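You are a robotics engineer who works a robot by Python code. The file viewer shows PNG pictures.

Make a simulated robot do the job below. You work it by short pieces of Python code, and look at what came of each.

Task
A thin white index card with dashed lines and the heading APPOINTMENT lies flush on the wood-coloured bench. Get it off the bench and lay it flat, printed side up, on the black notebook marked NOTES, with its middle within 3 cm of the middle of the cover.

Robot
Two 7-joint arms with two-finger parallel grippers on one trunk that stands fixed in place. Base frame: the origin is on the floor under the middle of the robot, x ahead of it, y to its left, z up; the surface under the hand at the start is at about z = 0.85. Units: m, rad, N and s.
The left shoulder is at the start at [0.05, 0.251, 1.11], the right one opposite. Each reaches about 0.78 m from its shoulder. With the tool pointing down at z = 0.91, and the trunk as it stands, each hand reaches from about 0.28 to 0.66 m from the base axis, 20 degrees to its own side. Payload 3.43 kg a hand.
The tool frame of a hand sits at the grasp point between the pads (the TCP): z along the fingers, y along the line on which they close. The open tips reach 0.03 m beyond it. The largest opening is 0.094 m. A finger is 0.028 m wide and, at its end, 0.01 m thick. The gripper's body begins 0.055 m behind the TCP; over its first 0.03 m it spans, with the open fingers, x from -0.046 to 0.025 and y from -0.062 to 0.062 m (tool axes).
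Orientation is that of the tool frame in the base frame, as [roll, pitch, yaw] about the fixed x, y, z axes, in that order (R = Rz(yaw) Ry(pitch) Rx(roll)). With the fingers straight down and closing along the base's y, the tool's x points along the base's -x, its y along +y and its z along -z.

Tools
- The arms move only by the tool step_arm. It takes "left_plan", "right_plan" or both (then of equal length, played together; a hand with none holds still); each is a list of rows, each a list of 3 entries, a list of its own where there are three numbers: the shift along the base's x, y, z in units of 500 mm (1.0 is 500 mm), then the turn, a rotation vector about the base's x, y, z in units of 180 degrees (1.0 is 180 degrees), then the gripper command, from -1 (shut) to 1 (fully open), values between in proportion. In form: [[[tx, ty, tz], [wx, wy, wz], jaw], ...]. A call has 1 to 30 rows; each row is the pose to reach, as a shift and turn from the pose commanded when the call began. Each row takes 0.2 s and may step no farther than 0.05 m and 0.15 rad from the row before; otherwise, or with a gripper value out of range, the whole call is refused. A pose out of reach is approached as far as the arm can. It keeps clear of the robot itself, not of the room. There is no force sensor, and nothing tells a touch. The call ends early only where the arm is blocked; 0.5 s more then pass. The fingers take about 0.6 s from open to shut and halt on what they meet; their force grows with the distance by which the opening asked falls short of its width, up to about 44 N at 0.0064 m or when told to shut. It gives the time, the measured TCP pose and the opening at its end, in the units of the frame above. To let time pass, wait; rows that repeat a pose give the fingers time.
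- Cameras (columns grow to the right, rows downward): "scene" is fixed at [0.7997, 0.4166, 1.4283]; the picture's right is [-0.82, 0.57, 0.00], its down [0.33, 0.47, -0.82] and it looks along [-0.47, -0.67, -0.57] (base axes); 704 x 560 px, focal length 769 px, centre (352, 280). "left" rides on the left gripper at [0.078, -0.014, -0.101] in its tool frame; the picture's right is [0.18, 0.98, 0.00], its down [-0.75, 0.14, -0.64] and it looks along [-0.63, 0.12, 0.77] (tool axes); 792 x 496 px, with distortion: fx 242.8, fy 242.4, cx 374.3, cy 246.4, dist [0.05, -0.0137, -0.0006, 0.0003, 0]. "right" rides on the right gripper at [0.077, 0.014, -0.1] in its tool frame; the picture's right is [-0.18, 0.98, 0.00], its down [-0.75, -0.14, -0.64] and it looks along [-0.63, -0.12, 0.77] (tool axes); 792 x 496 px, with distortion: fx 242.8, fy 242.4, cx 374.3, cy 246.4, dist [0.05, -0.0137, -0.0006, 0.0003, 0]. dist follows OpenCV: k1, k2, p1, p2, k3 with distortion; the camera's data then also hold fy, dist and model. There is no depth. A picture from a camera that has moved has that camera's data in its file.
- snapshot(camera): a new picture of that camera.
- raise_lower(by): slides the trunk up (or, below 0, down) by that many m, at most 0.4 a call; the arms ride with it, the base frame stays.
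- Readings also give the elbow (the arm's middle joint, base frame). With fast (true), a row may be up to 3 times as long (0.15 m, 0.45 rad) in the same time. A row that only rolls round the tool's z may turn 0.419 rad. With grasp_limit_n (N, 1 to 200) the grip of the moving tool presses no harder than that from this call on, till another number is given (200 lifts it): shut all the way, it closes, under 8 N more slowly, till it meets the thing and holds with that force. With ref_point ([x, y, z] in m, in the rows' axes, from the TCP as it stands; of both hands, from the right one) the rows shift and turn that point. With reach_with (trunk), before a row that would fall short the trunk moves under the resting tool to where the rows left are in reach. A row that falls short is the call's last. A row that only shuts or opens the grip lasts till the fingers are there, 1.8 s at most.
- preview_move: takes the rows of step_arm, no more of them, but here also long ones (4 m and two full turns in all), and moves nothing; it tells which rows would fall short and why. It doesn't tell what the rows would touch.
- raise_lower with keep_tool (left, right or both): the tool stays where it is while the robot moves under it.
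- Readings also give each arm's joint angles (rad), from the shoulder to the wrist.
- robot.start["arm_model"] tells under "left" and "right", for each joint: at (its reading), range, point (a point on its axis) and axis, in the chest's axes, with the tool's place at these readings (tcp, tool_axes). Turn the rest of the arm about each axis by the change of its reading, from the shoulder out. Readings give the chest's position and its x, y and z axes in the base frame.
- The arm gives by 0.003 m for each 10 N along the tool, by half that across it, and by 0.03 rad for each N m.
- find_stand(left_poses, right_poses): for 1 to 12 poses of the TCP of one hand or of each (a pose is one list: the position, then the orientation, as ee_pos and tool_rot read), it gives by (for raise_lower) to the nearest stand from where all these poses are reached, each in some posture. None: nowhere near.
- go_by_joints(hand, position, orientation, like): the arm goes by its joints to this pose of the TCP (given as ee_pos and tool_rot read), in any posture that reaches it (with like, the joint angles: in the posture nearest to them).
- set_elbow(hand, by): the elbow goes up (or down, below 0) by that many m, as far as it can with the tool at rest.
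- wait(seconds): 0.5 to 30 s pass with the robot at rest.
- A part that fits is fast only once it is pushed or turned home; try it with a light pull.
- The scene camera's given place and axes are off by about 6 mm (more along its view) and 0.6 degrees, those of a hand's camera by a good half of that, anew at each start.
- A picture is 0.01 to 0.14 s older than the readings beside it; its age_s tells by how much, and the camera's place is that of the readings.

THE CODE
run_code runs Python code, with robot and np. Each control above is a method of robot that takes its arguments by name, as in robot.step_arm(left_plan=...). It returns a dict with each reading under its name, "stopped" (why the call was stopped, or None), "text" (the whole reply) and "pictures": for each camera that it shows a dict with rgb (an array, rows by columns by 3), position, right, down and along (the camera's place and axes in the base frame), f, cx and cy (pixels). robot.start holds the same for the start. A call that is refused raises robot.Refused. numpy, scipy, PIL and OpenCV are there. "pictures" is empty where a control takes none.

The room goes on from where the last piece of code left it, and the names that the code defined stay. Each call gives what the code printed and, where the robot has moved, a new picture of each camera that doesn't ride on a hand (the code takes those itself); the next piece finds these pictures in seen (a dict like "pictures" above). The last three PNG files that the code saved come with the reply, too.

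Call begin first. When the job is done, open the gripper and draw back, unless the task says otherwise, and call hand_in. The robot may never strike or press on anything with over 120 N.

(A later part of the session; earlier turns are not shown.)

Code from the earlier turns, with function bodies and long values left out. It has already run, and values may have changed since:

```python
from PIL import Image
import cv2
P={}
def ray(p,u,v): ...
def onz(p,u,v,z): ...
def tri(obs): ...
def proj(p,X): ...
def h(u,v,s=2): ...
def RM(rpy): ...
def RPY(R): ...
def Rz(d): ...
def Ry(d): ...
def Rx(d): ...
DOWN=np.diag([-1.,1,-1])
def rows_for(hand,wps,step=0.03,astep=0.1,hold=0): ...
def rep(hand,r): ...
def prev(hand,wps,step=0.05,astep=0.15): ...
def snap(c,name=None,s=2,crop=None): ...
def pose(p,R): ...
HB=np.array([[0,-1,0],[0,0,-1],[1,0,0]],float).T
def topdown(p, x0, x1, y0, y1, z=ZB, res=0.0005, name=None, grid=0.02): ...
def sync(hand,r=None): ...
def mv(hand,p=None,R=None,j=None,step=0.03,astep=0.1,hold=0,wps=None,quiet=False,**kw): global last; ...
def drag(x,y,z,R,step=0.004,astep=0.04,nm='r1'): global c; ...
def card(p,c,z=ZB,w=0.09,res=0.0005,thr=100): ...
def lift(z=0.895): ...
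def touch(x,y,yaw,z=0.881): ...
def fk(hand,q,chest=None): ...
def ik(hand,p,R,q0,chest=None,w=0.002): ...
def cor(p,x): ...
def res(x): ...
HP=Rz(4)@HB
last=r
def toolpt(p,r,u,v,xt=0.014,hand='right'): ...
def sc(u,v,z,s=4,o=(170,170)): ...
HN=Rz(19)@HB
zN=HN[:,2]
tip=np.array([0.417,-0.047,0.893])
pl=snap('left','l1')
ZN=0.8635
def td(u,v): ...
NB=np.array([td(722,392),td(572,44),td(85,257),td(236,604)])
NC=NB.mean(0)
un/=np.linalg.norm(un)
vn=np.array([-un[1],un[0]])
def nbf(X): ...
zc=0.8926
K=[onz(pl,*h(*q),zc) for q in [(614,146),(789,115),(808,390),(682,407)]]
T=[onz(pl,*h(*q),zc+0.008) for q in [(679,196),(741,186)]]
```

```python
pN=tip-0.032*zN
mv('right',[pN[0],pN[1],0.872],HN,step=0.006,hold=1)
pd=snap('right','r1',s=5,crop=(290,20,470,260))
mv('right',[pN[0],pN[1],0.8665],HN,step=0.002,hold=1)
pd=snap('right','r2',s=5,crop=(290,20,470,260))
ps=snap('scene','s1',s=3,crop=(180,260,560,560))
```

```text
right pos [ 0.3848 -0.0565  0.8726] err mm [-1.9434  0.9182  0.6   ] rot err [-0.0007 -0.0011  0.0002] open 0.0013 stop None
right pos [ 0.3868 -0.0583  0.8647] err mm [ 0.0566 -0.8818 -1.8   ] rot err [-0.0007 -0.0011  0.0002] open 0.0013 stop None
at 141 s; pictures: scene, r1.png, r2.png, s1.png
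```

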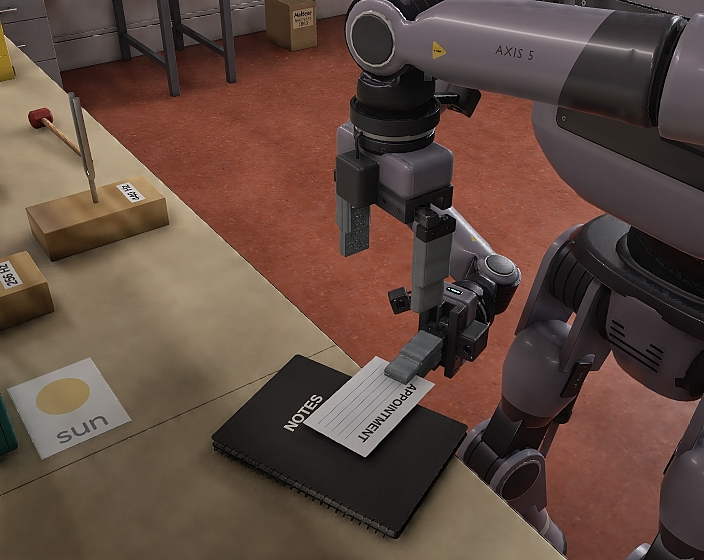

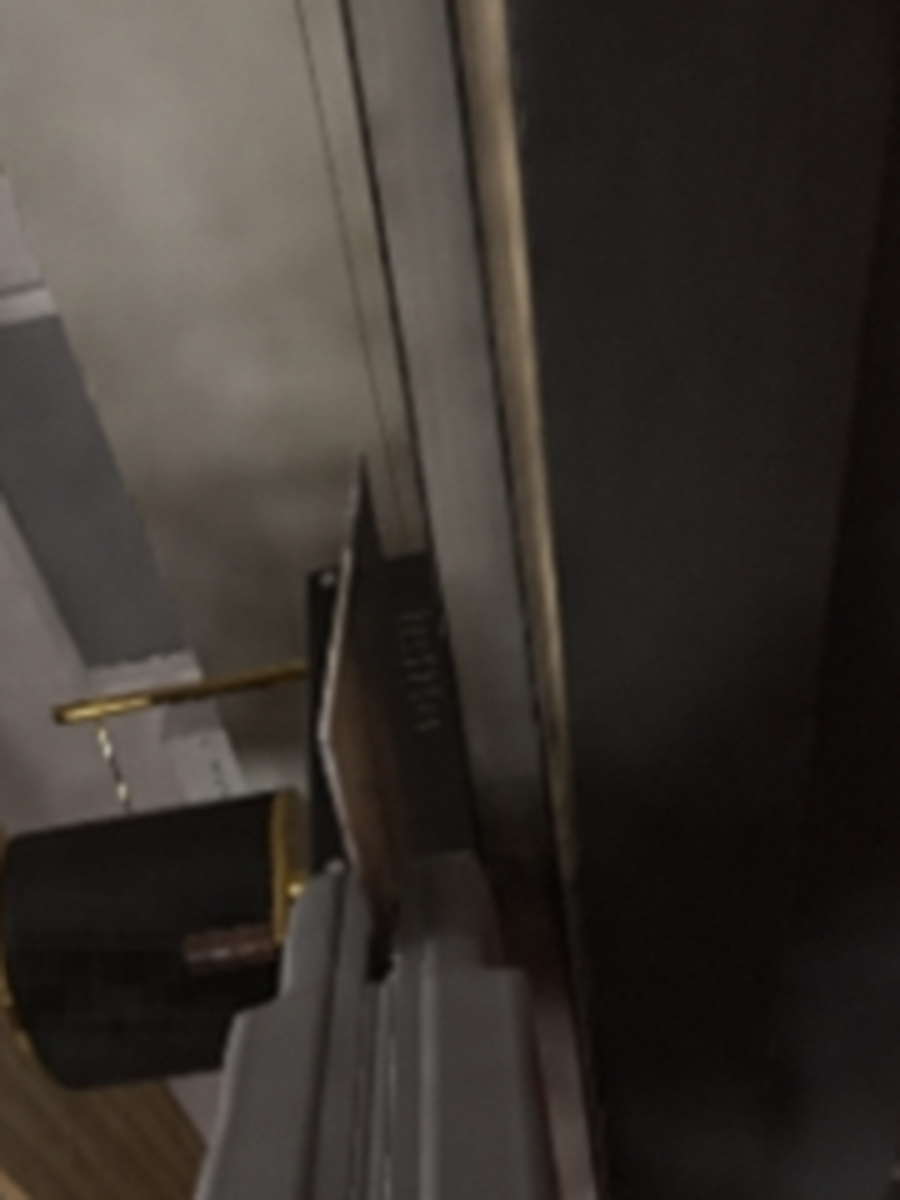

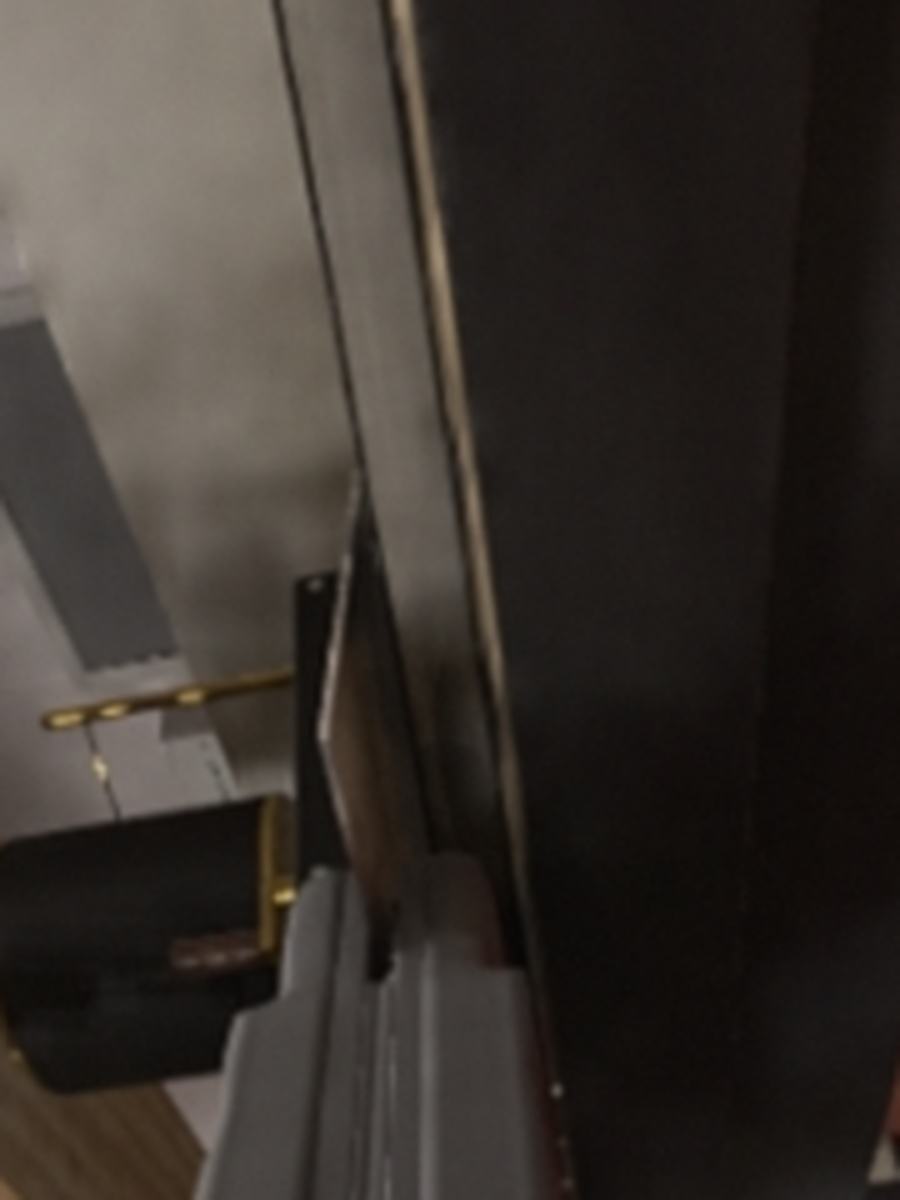

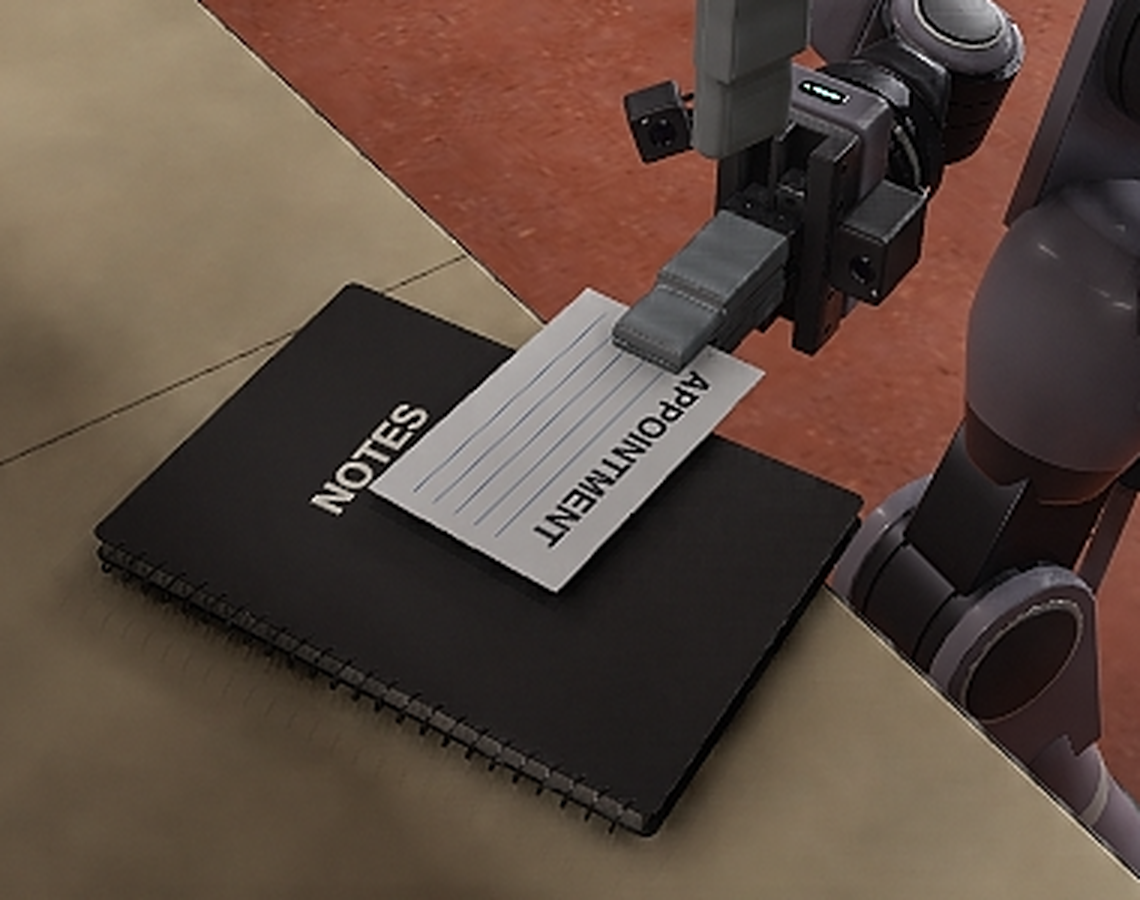

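```python
mv('right',j=-0.81,hold=4)
pd=snap('right','r2',s=5,crop=(290,20,470,260))
ps=snap('scene','s1',s=3,crop=(180,260,560,560))
```

```text
right pos [ 0.3868 -0.0578  0.8645] err mm [ 0.0566 -0.3818 -2.    ] rot err [-0.0007 -0.0011  0.0002] open 0.0091 stop None
at 143 s; pictures: scene, r2.png, s1.png
```

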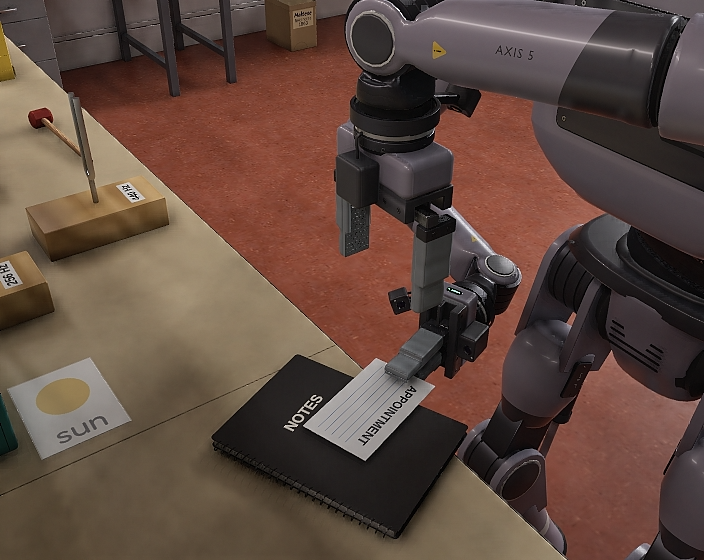

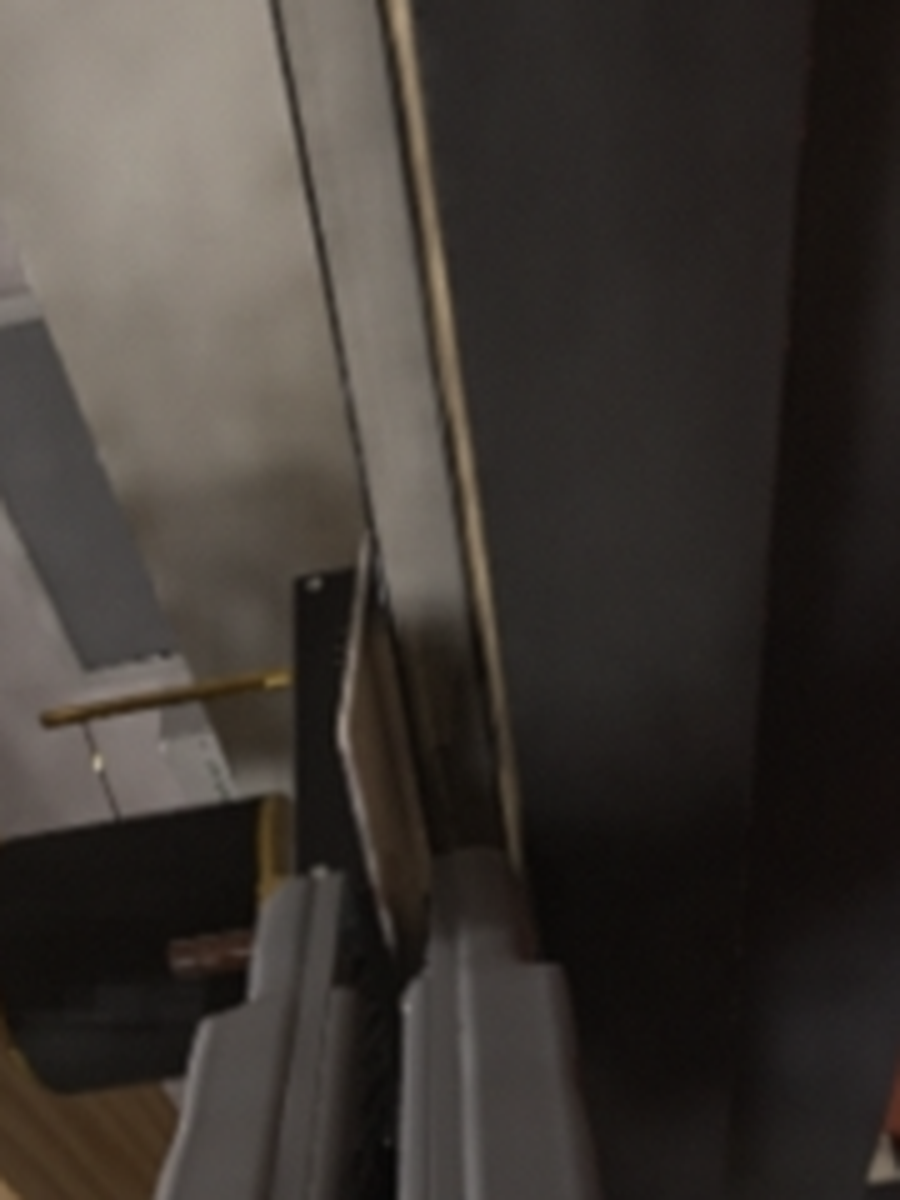

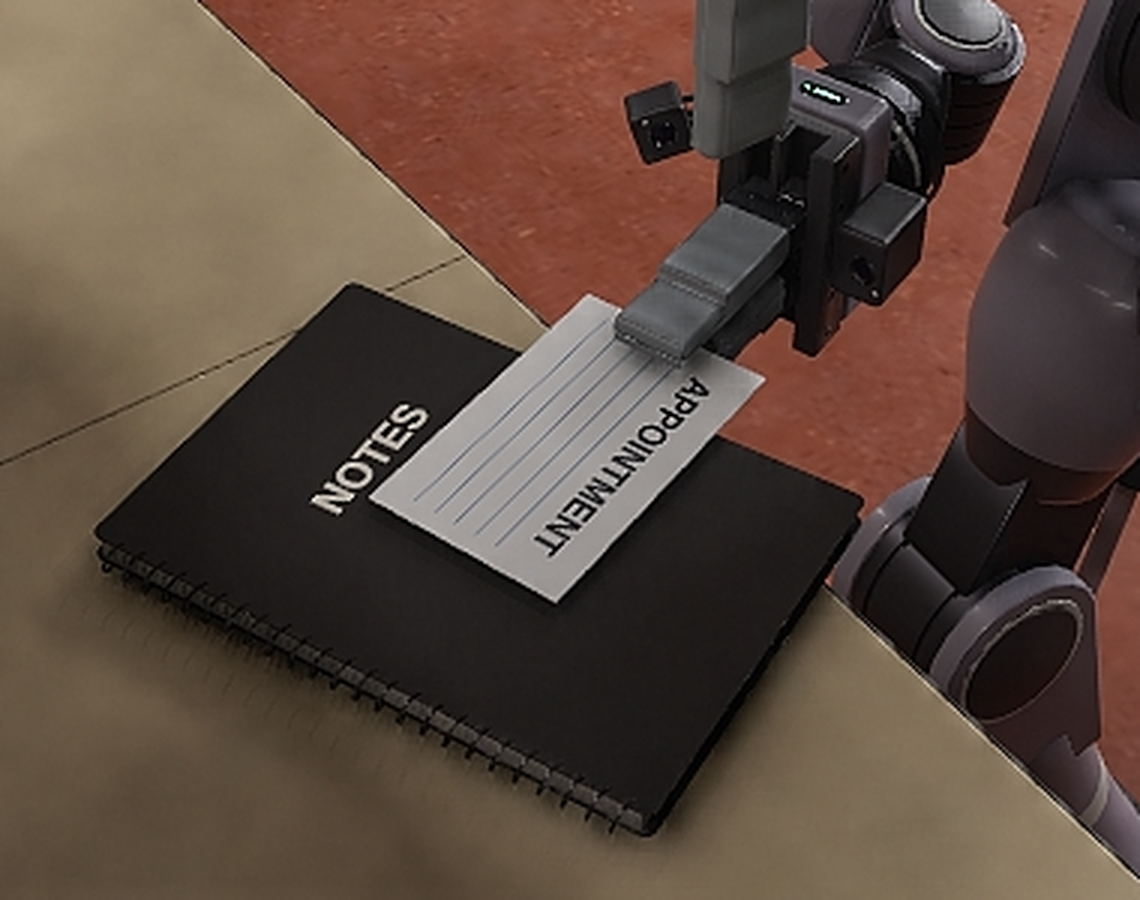

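```python
def cardL(nm='l1'):
    global pl
    pl=snap('left',nm,s=4,crop=(230,20,490,260))
    cc,aa=card(pl,NC-0.02*un,z=ZN+0.001,w=0.11)
    print('  in notebook frame',nbf(cc)); return cc,aa
cardL()
q=pN-0.004*zN
mv('right',[q[0],q[1],0.865],HN,step=0.002,hold=1)
mv('right',j=-0.65,hold=3)
c1,_=cardL()
pd=snap('right','r2',s=5,crop=(290,20,470,260))
```

```text
card centre 464.3 -39.6 size 140.6 x 100.1 long axis 19.0 deg
  in notebook frame [-40.1883  -2.2722]
right pos [ 0.3825 -0.058   0.8654] err mm [-0.4613  0.7205  0.4   ] rot err [-0.0007 -0.0011  0.0002] open 0.0091 stop None
right pos [ 0.3825 -0.058   0.8653] err mm [-0.4613  0.7205  0.3   ] rot err [-0.0007 -0.0011  0.0002] open 0.0162 stop None
  card centre 464.4 -39.6 size 140.7 x 100.3 long axis 19.0 deg
  in notebook frame [-40.1046  -2.3585]
at 145 s; pictures: scene, l1.png, r2.png
```

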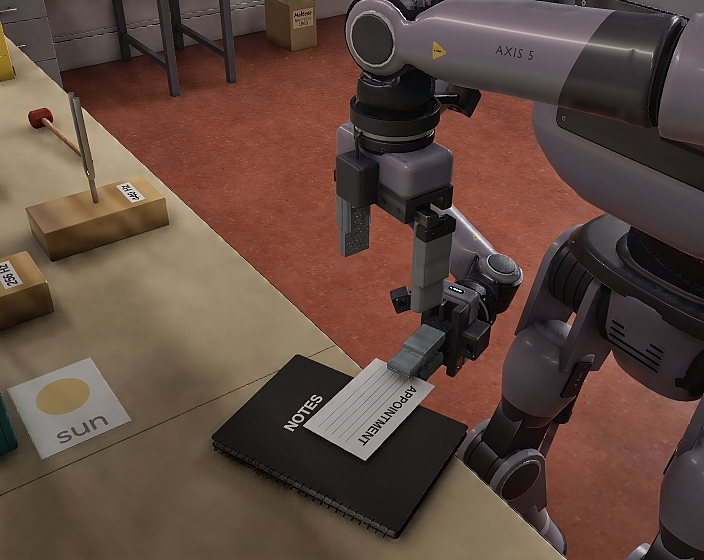

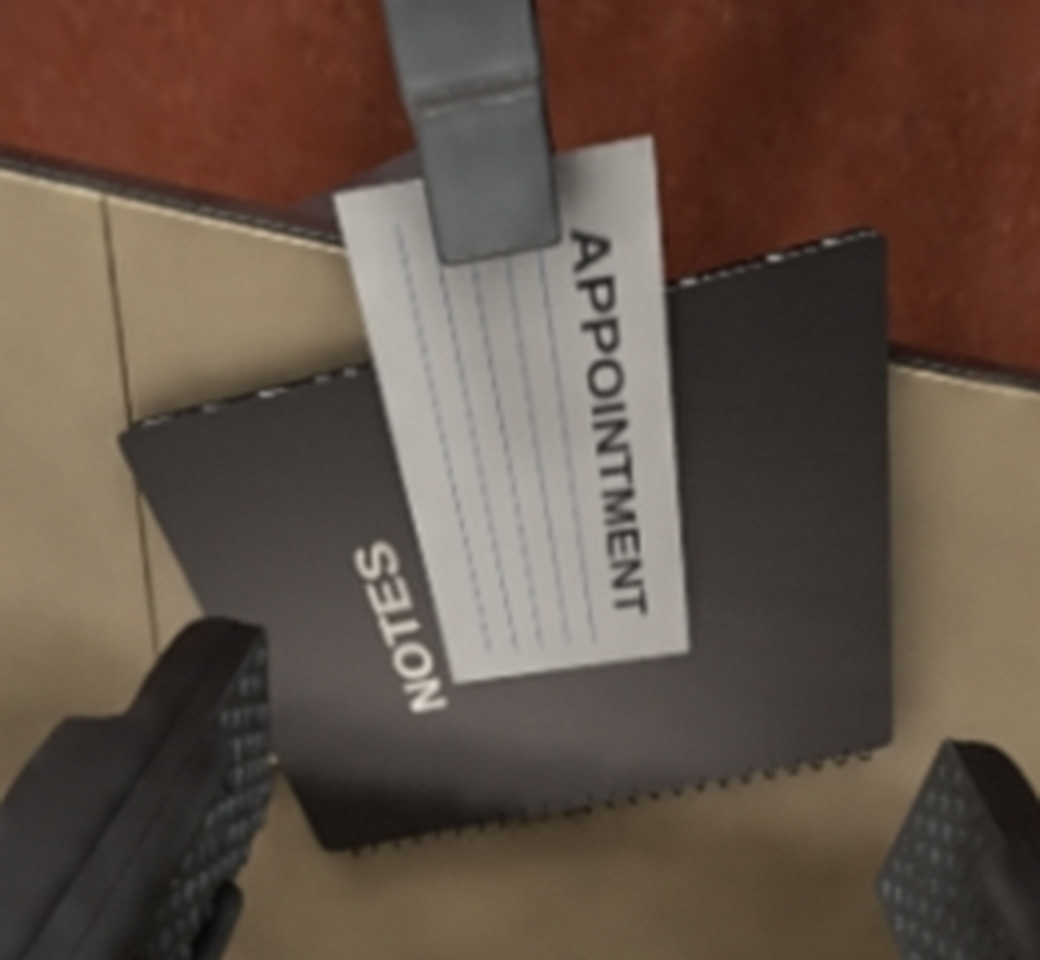

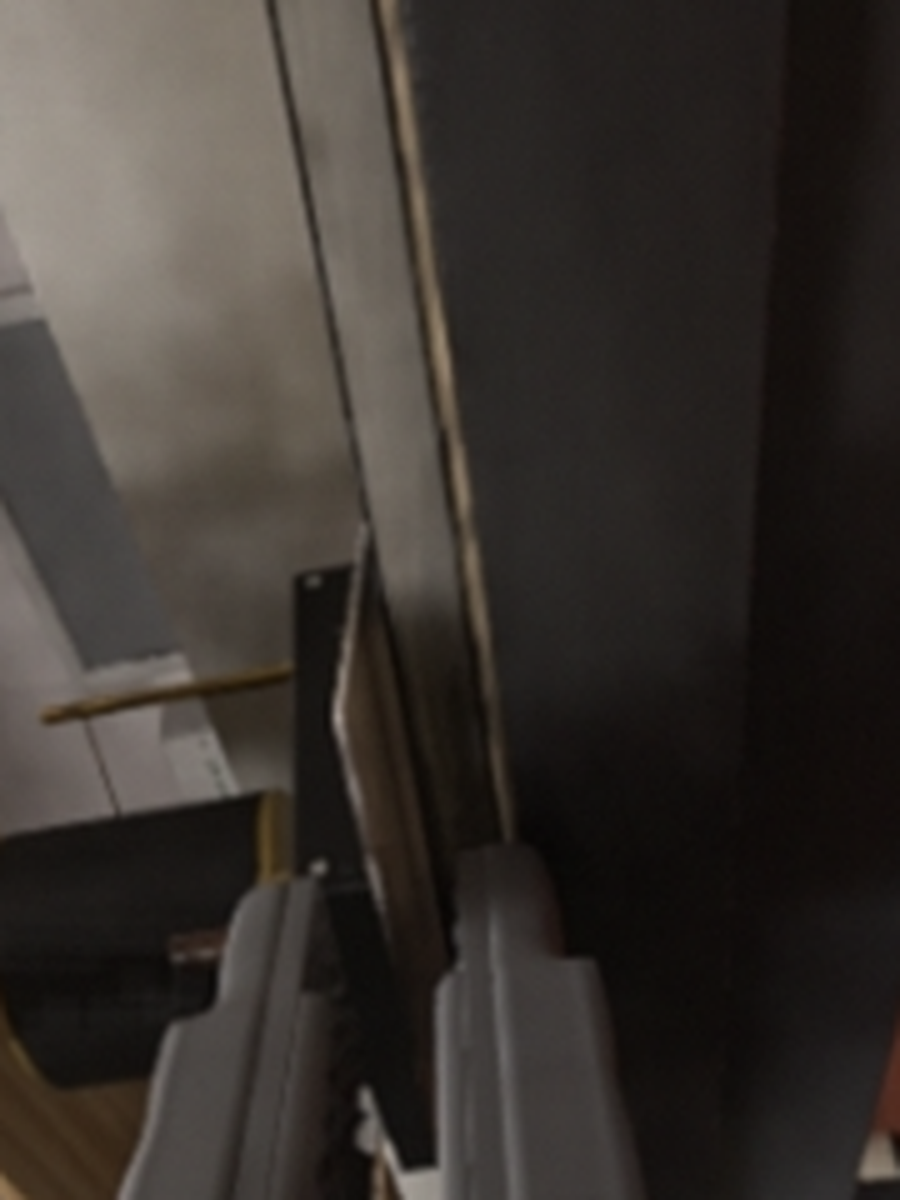

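```python
def cardL(nm='l1'):
    global pl
    pl=snap('left',nm,s=4,crop=(230,20,490,260))
    w=0.12;res=0.0005;c=NC-0.02*un
    im=topdown(pl,c[0]-w,c[0]+w,c[1]-w,c[1]+w,ZN+0.001,res).astype(float)
    m=((im[...,2]>0.86*im[...,0])&(im[...,0]>135)).astype('u1')
    m=cv2.morphologyEx(m,cv2.MORPH_OPEN,np.ones((7,7)))
    m=cv2.morphologyEx(m,cv2.MORPH_CLOSE,np.ones((3,3)))
    n,lab,st,ce=cv2.connectedComponentsWithStats(m)
    rr,cc=np.nonzero(lab==1+np.argmax(st[1:,4]))
    pts=np.stack([c[0]+w-rr*res,c[1]+w-cc*res],1).astype('f4')
    rc=cv2.minAreaRect(pts*1000);(cx,cy),(a,b),ang=rc
    if a<b: a,b,ang=b,a,ang+90
    cc=np.array([cx,cy])/1e3
    print('  card in notebook frame',nbf(cc).round(1),'size %.1f %.1f ang %.1f'%(a,b,(ang+45)%180-45),'corners u',np.sort([nbf(k/1e3)[0] for k in cv2.boxPoints(rc)]).round(1))
    return cc
q=pN-0.034*zN
mv('right',[q[0],q[1],0.8645],HN,step=0.004,hold=1)
cardL()
H23=Rz(23)@HB; z23=H23[:,2]
tp=tip-0.034*zN
q=tp-0.03*z23+0.001*np.r_[vn,0]
mv('right',[q[0],q[1],0.867],H23,j=-1,step=0.004,hold=5)
cardL()
pd=snap('right','r2',s=5,crop=(290,20,470,260))
```

```text
right pos [ 0.3544 -0.0683  0.8638] err mm [-0.1958  0.1875 -0.7   ] rot err [-0.0007 -0.0011  0.0002] open 0.0162 stop None
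  card in notebook frame [-43.8   8.5] size 130.8 78.5 ang 18.7 corners u [-112.2 -105.8   18.2   24.6]
right pos [ 0.3556 -0.071   0.8678] err mm [-1.2398 -2.1264  0.8   ] rot err [0.0008 0.0006 0.0034] open 0.0001 stop None
  card in notebook frame [-43.8   8.3] size 130.6 78.3 ang 18.8 corners u [-112.  -105.8   18.2   24.4]
at 148 s; pictures: scene, l1.png, r2.png
```

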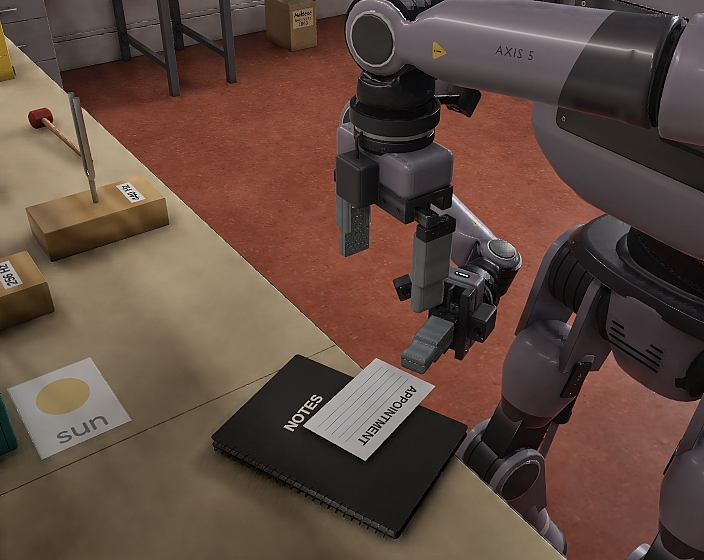

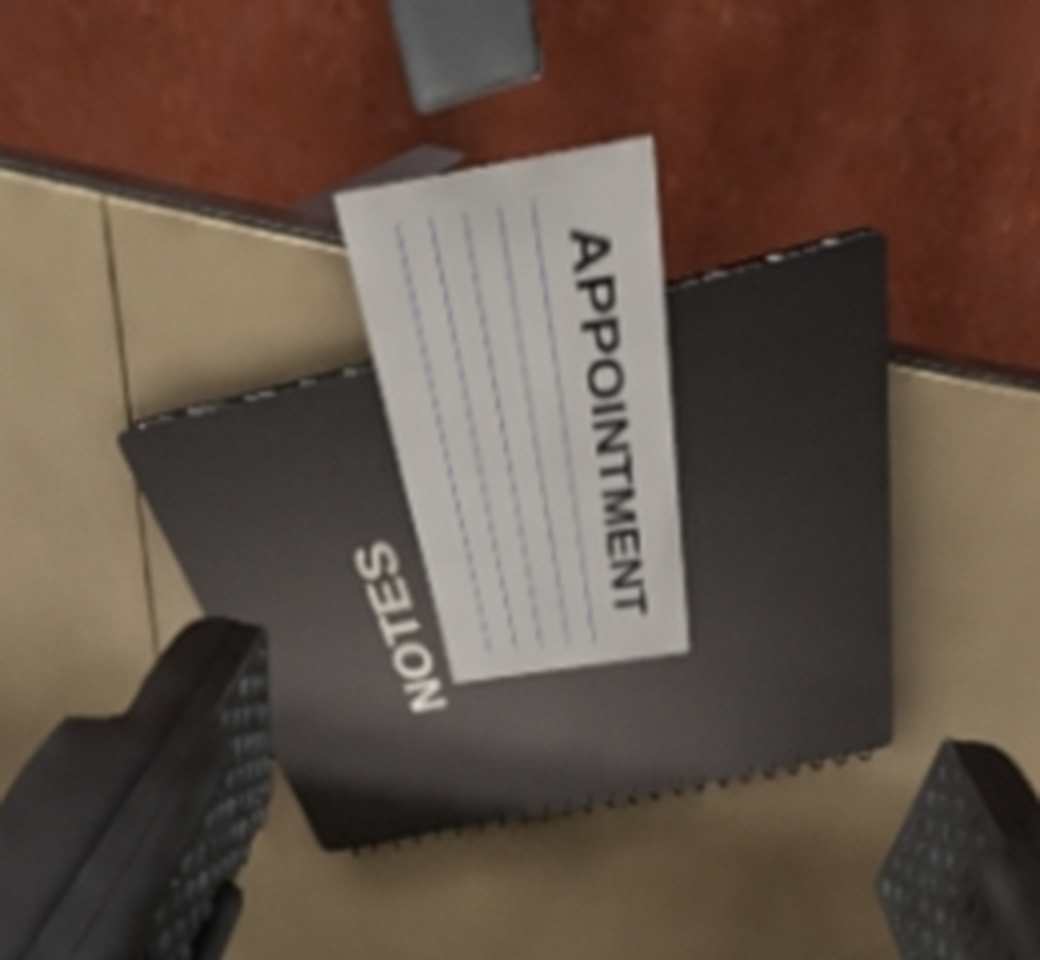

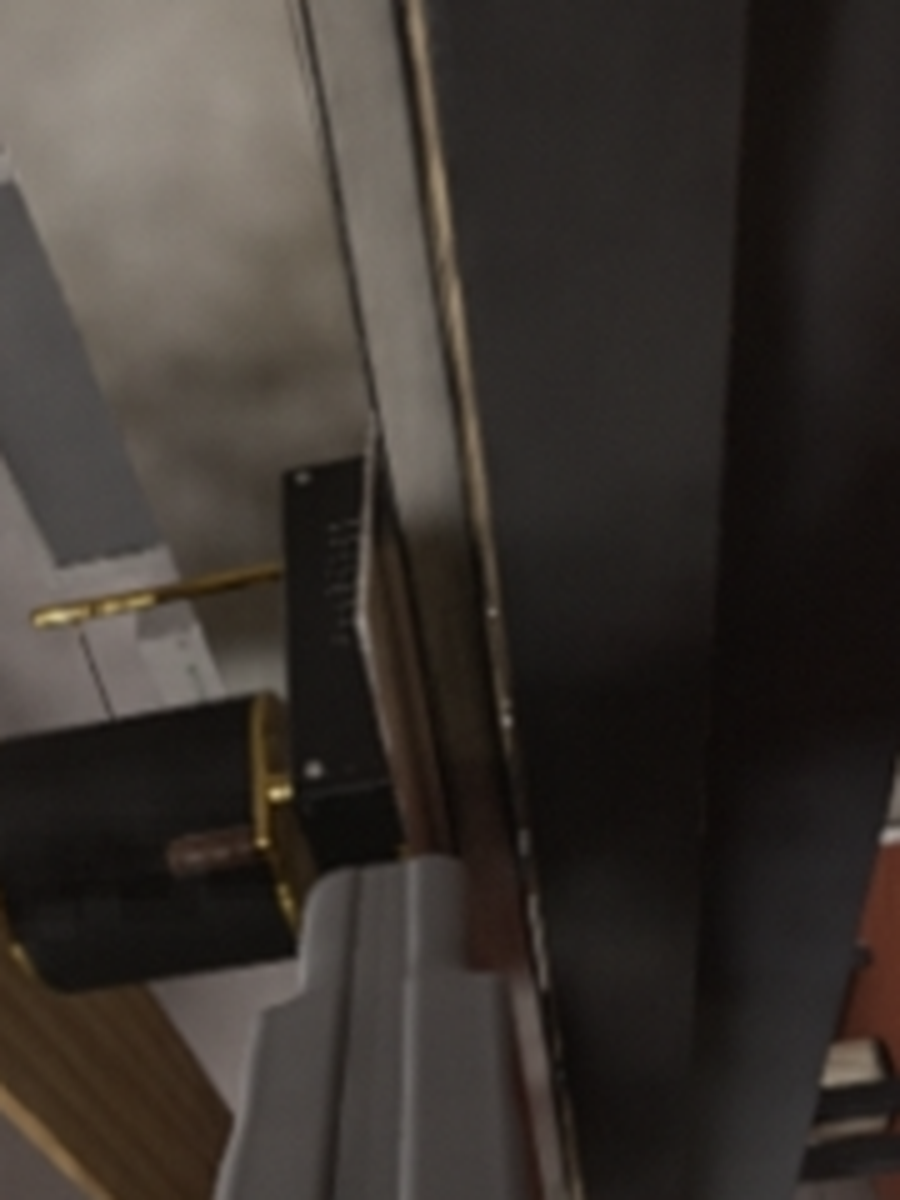

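```python
q=np.array([q[0],q[1],0.8665])+0.030*z23-0.002*np.r_[vn,0]
mv('right',q,H23,step=0.003,hold=1)
cardL()
pd=snap('right','r2',s=5,crop=(290,20,470,260))
```

```text
right pos [ 0.3862 -0.0603  0.8674] err mm [ 0.9502 -1.313   0.9   ] rot err [ 0.0012 -0.0003  0.0034] open 0.0001 stop None
  card in notebook frame [-23.8  11. ] size 131.0 78.5 ang 22.0 corners u [-90.2 -88.2  40.7  42.7]
at 151 s; pictures: scene, l1.png, r2.png
```

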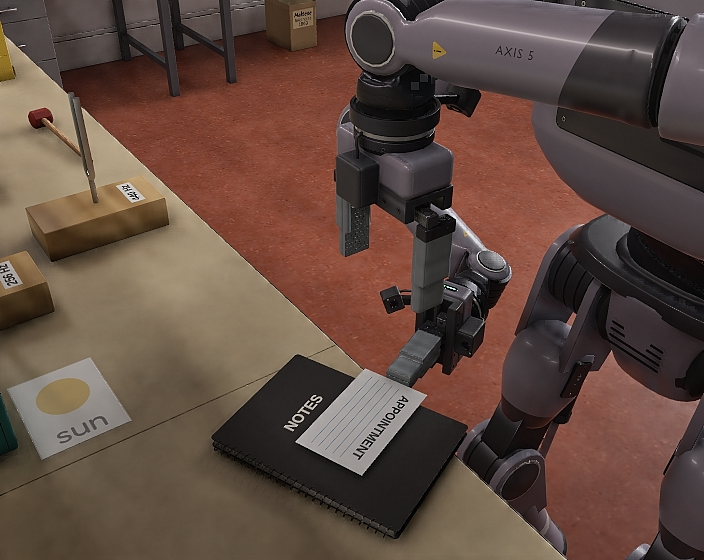

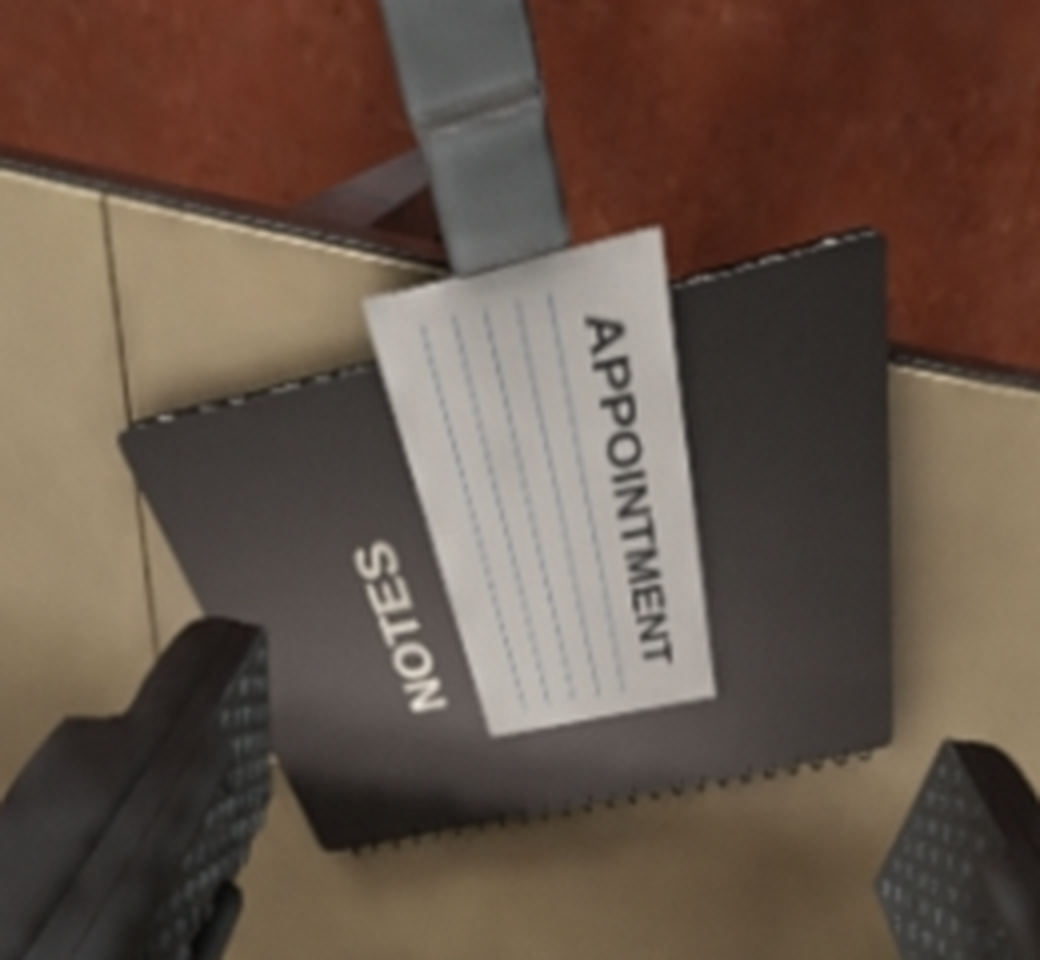

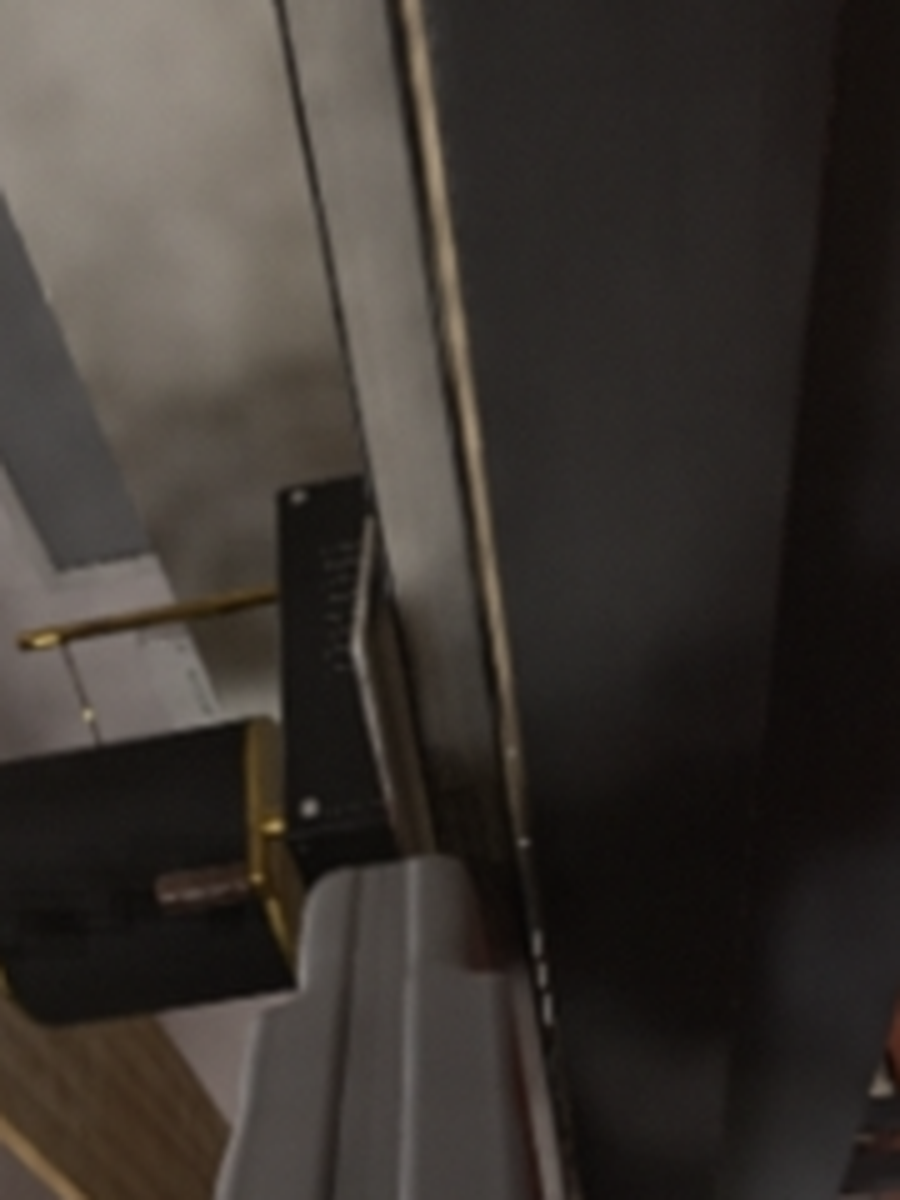

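```python
q=q+0.010*z23-0.003*np.r_[vn,0]
mv('right',q,H23,step=0.002,hold=1)
cc=cardL()
rem=(-75.7-(nbf(cc)[0]-65.4))/1e3; print('overhang',rem)
if rem>0.001:
    q=q+min(rem,0.004)*z23-0.001*np.r_[vn,0]
    mv('right',q,H23,step=0.0015,hold=1)
    cc=cardL()
mv('right',q-0.04*z23,H23,step=0.008,hold=1)
cc=cardL()
ps=snap('scene','s1',s=3,crop=(180,260,560,560))
topdown(pl,0.35,0.63,-0.20,0.14,z=0.8635,name='t1',res=0.0004);
```

```text
right pos [ 0.3959 -0.0583  0.8656] err mm [ 0.2529 -0.4675 -0.9   ] rot err [0.0008 0.0006 0.0034] open 0.0001 stop None
  card in notebook frame [-14.4  10.8] size 130.7 78.2 ang 23.6 corners u [-79.8 -79.6  50.9  51.1]
overhang 0.00406273826259617
right pos [ 0.3989 -0.0562  0.8666] err mm [-0.8265  0.9873  0.1   ] rot err [0.0008 0.0006 0.0034] open 0.0001 stop None
  card in notebook frame [-10.6  10.7] size 130.6 78.3 ang 23.6 corners u [-75.9 -75.8  54.6  54.8]
right pos [ 0.3636 -0.0746  0.8667] err mm [ 0.6936 -1.7835  0.2   ] rot err [0.0008 0.0006 0.0034] open 0.0001 stop None
  card in notebook frame [-10.5  10.7] size 130.6 78.2 ang 23.6 corners u [-75.9 -75.7  54.6  54.9]
at 155 s; pictures: scene, l1.png, s1.png, t1.png
```

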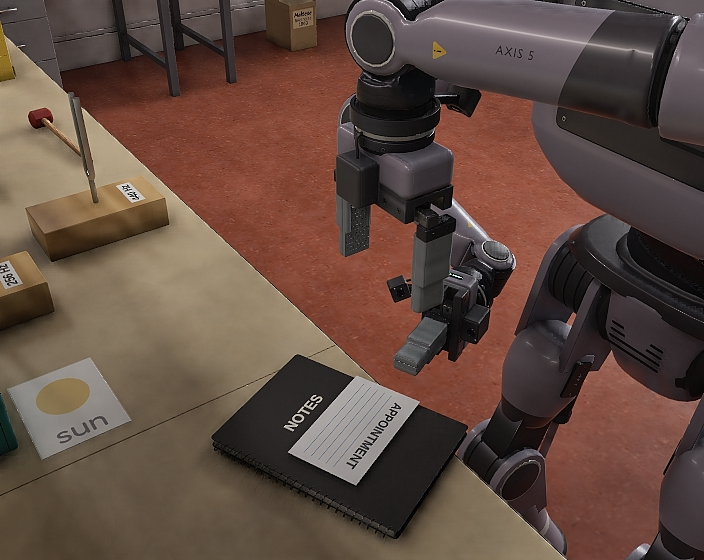

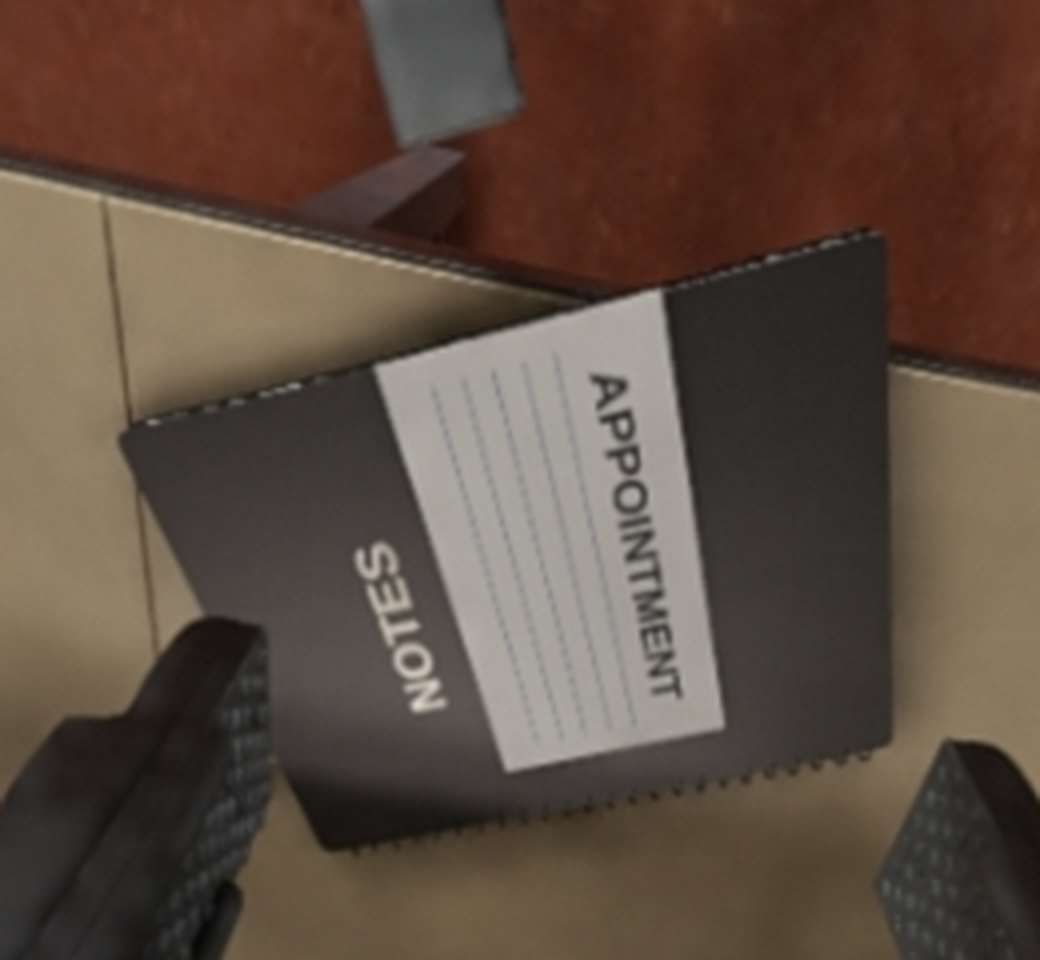

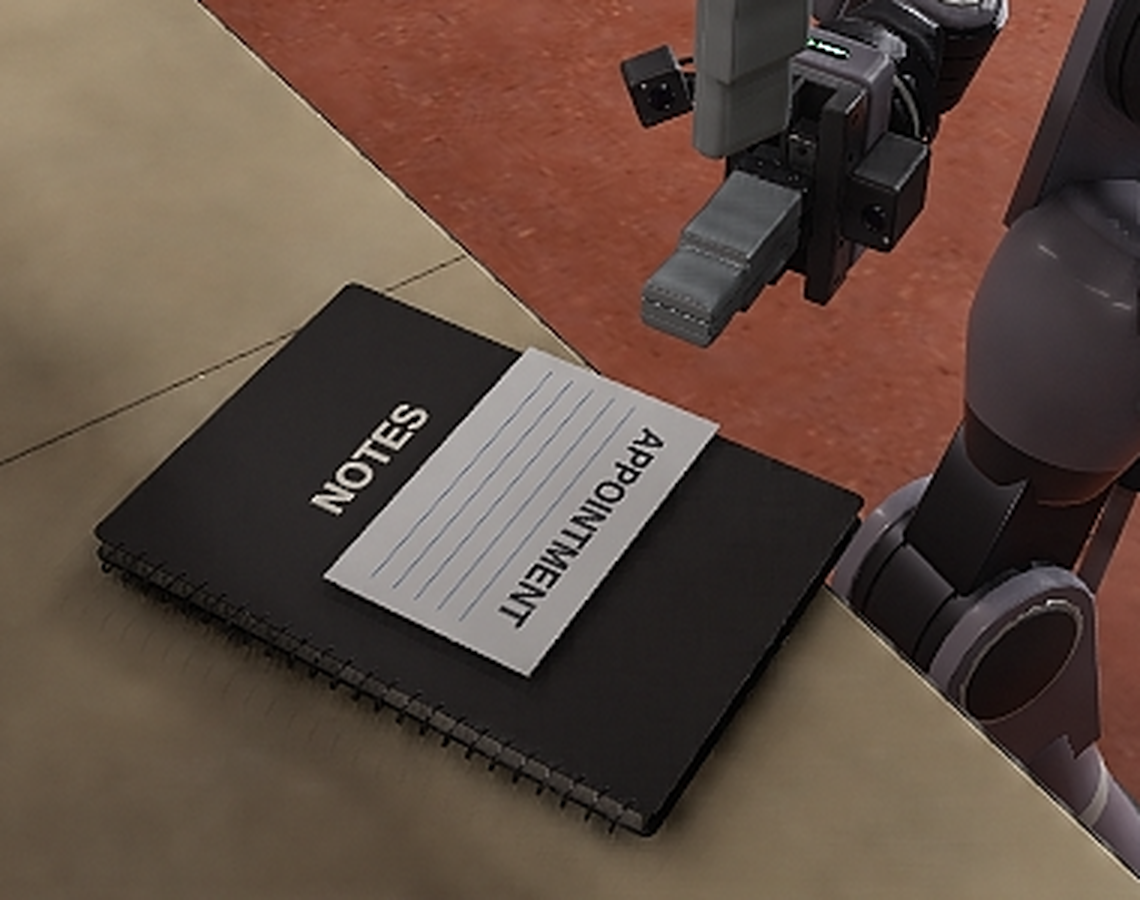

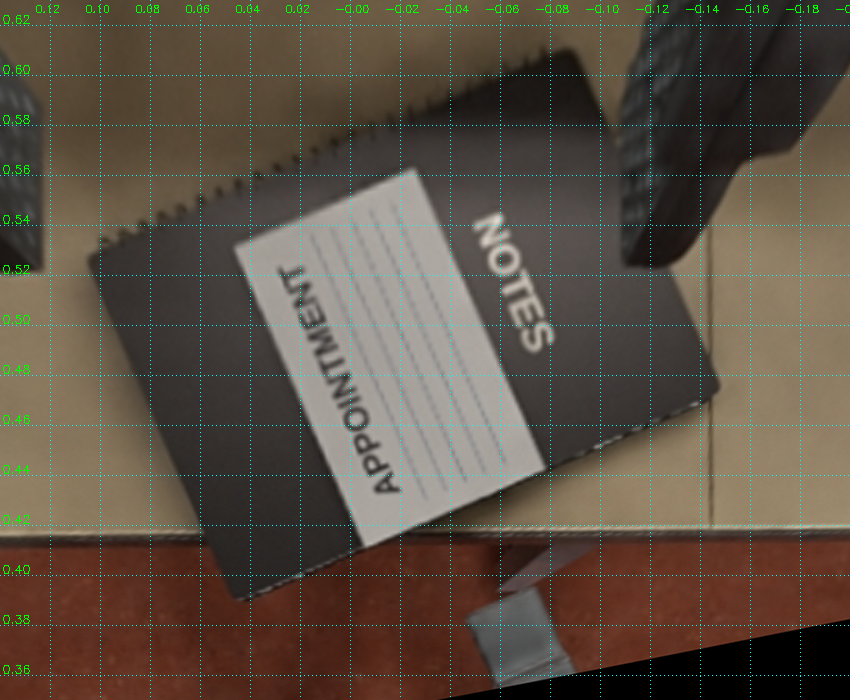

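```python
mv('right',wps=[([0.345,-0.15,0.89],Rz(15)@HB,None),([0.335,-0.28,0.92],Rz(5)@HB,1.0)],step=0.025,hold=3)
robot.wait(seconds=2)
cc=cardL(); print('distance mm',np.linalg.norm(nbf(cc)))
mv('left',[0.38,0.24,1.15],DOWN,step=0.03,hold=1)
ps=snap('scene','s1',s=2)
def sc3(u,v,z): 
    a,b=h(u,v,3); return onz(ps,a+180,b+260,z)
nbS=np.mean([sc3(*k,ZN) for k in [(350,280),(867,497),(651,826),(91,530)]],0)
cdS=np.mean([sc3(*k,ZN+0.002) for k in [(528,347),(719,425),(529,676),(323,577)]],0)
print('scene camera distance mm',np.linalg.norm((nbS-cdS)[:2])*1e3)
Image.fromarray(((ps['rgb'].astype(float)+P['scene']['rgb'])/2).astype('u1')).resize((1408,1120),Image.LANCZOS).save('blend.png')
```

```text
right pos [ 0.3339 -0.2808  0.9176] err mm [-1.1 -0.8 -2.4] rot err [-0.001   0.0001  0.0025] open 0.0939 stop None
  card in notebook frame [-10.6  10.7] size 131.0 78.4 ang 23.6 corners u [-76.2 -76.   54.9  55.1]
distance mm 14.99676508374843
left pos [0.378  0.2404 1.1499] err mm [-2.   0.4 -0.1] rot err [-0.0006 -0.      0.0006] open 0.0938 stop None
scene camera distance mm 16.766740705511133
at 162 s; pictures: scene, l1.png, s1.png, blend.png
```

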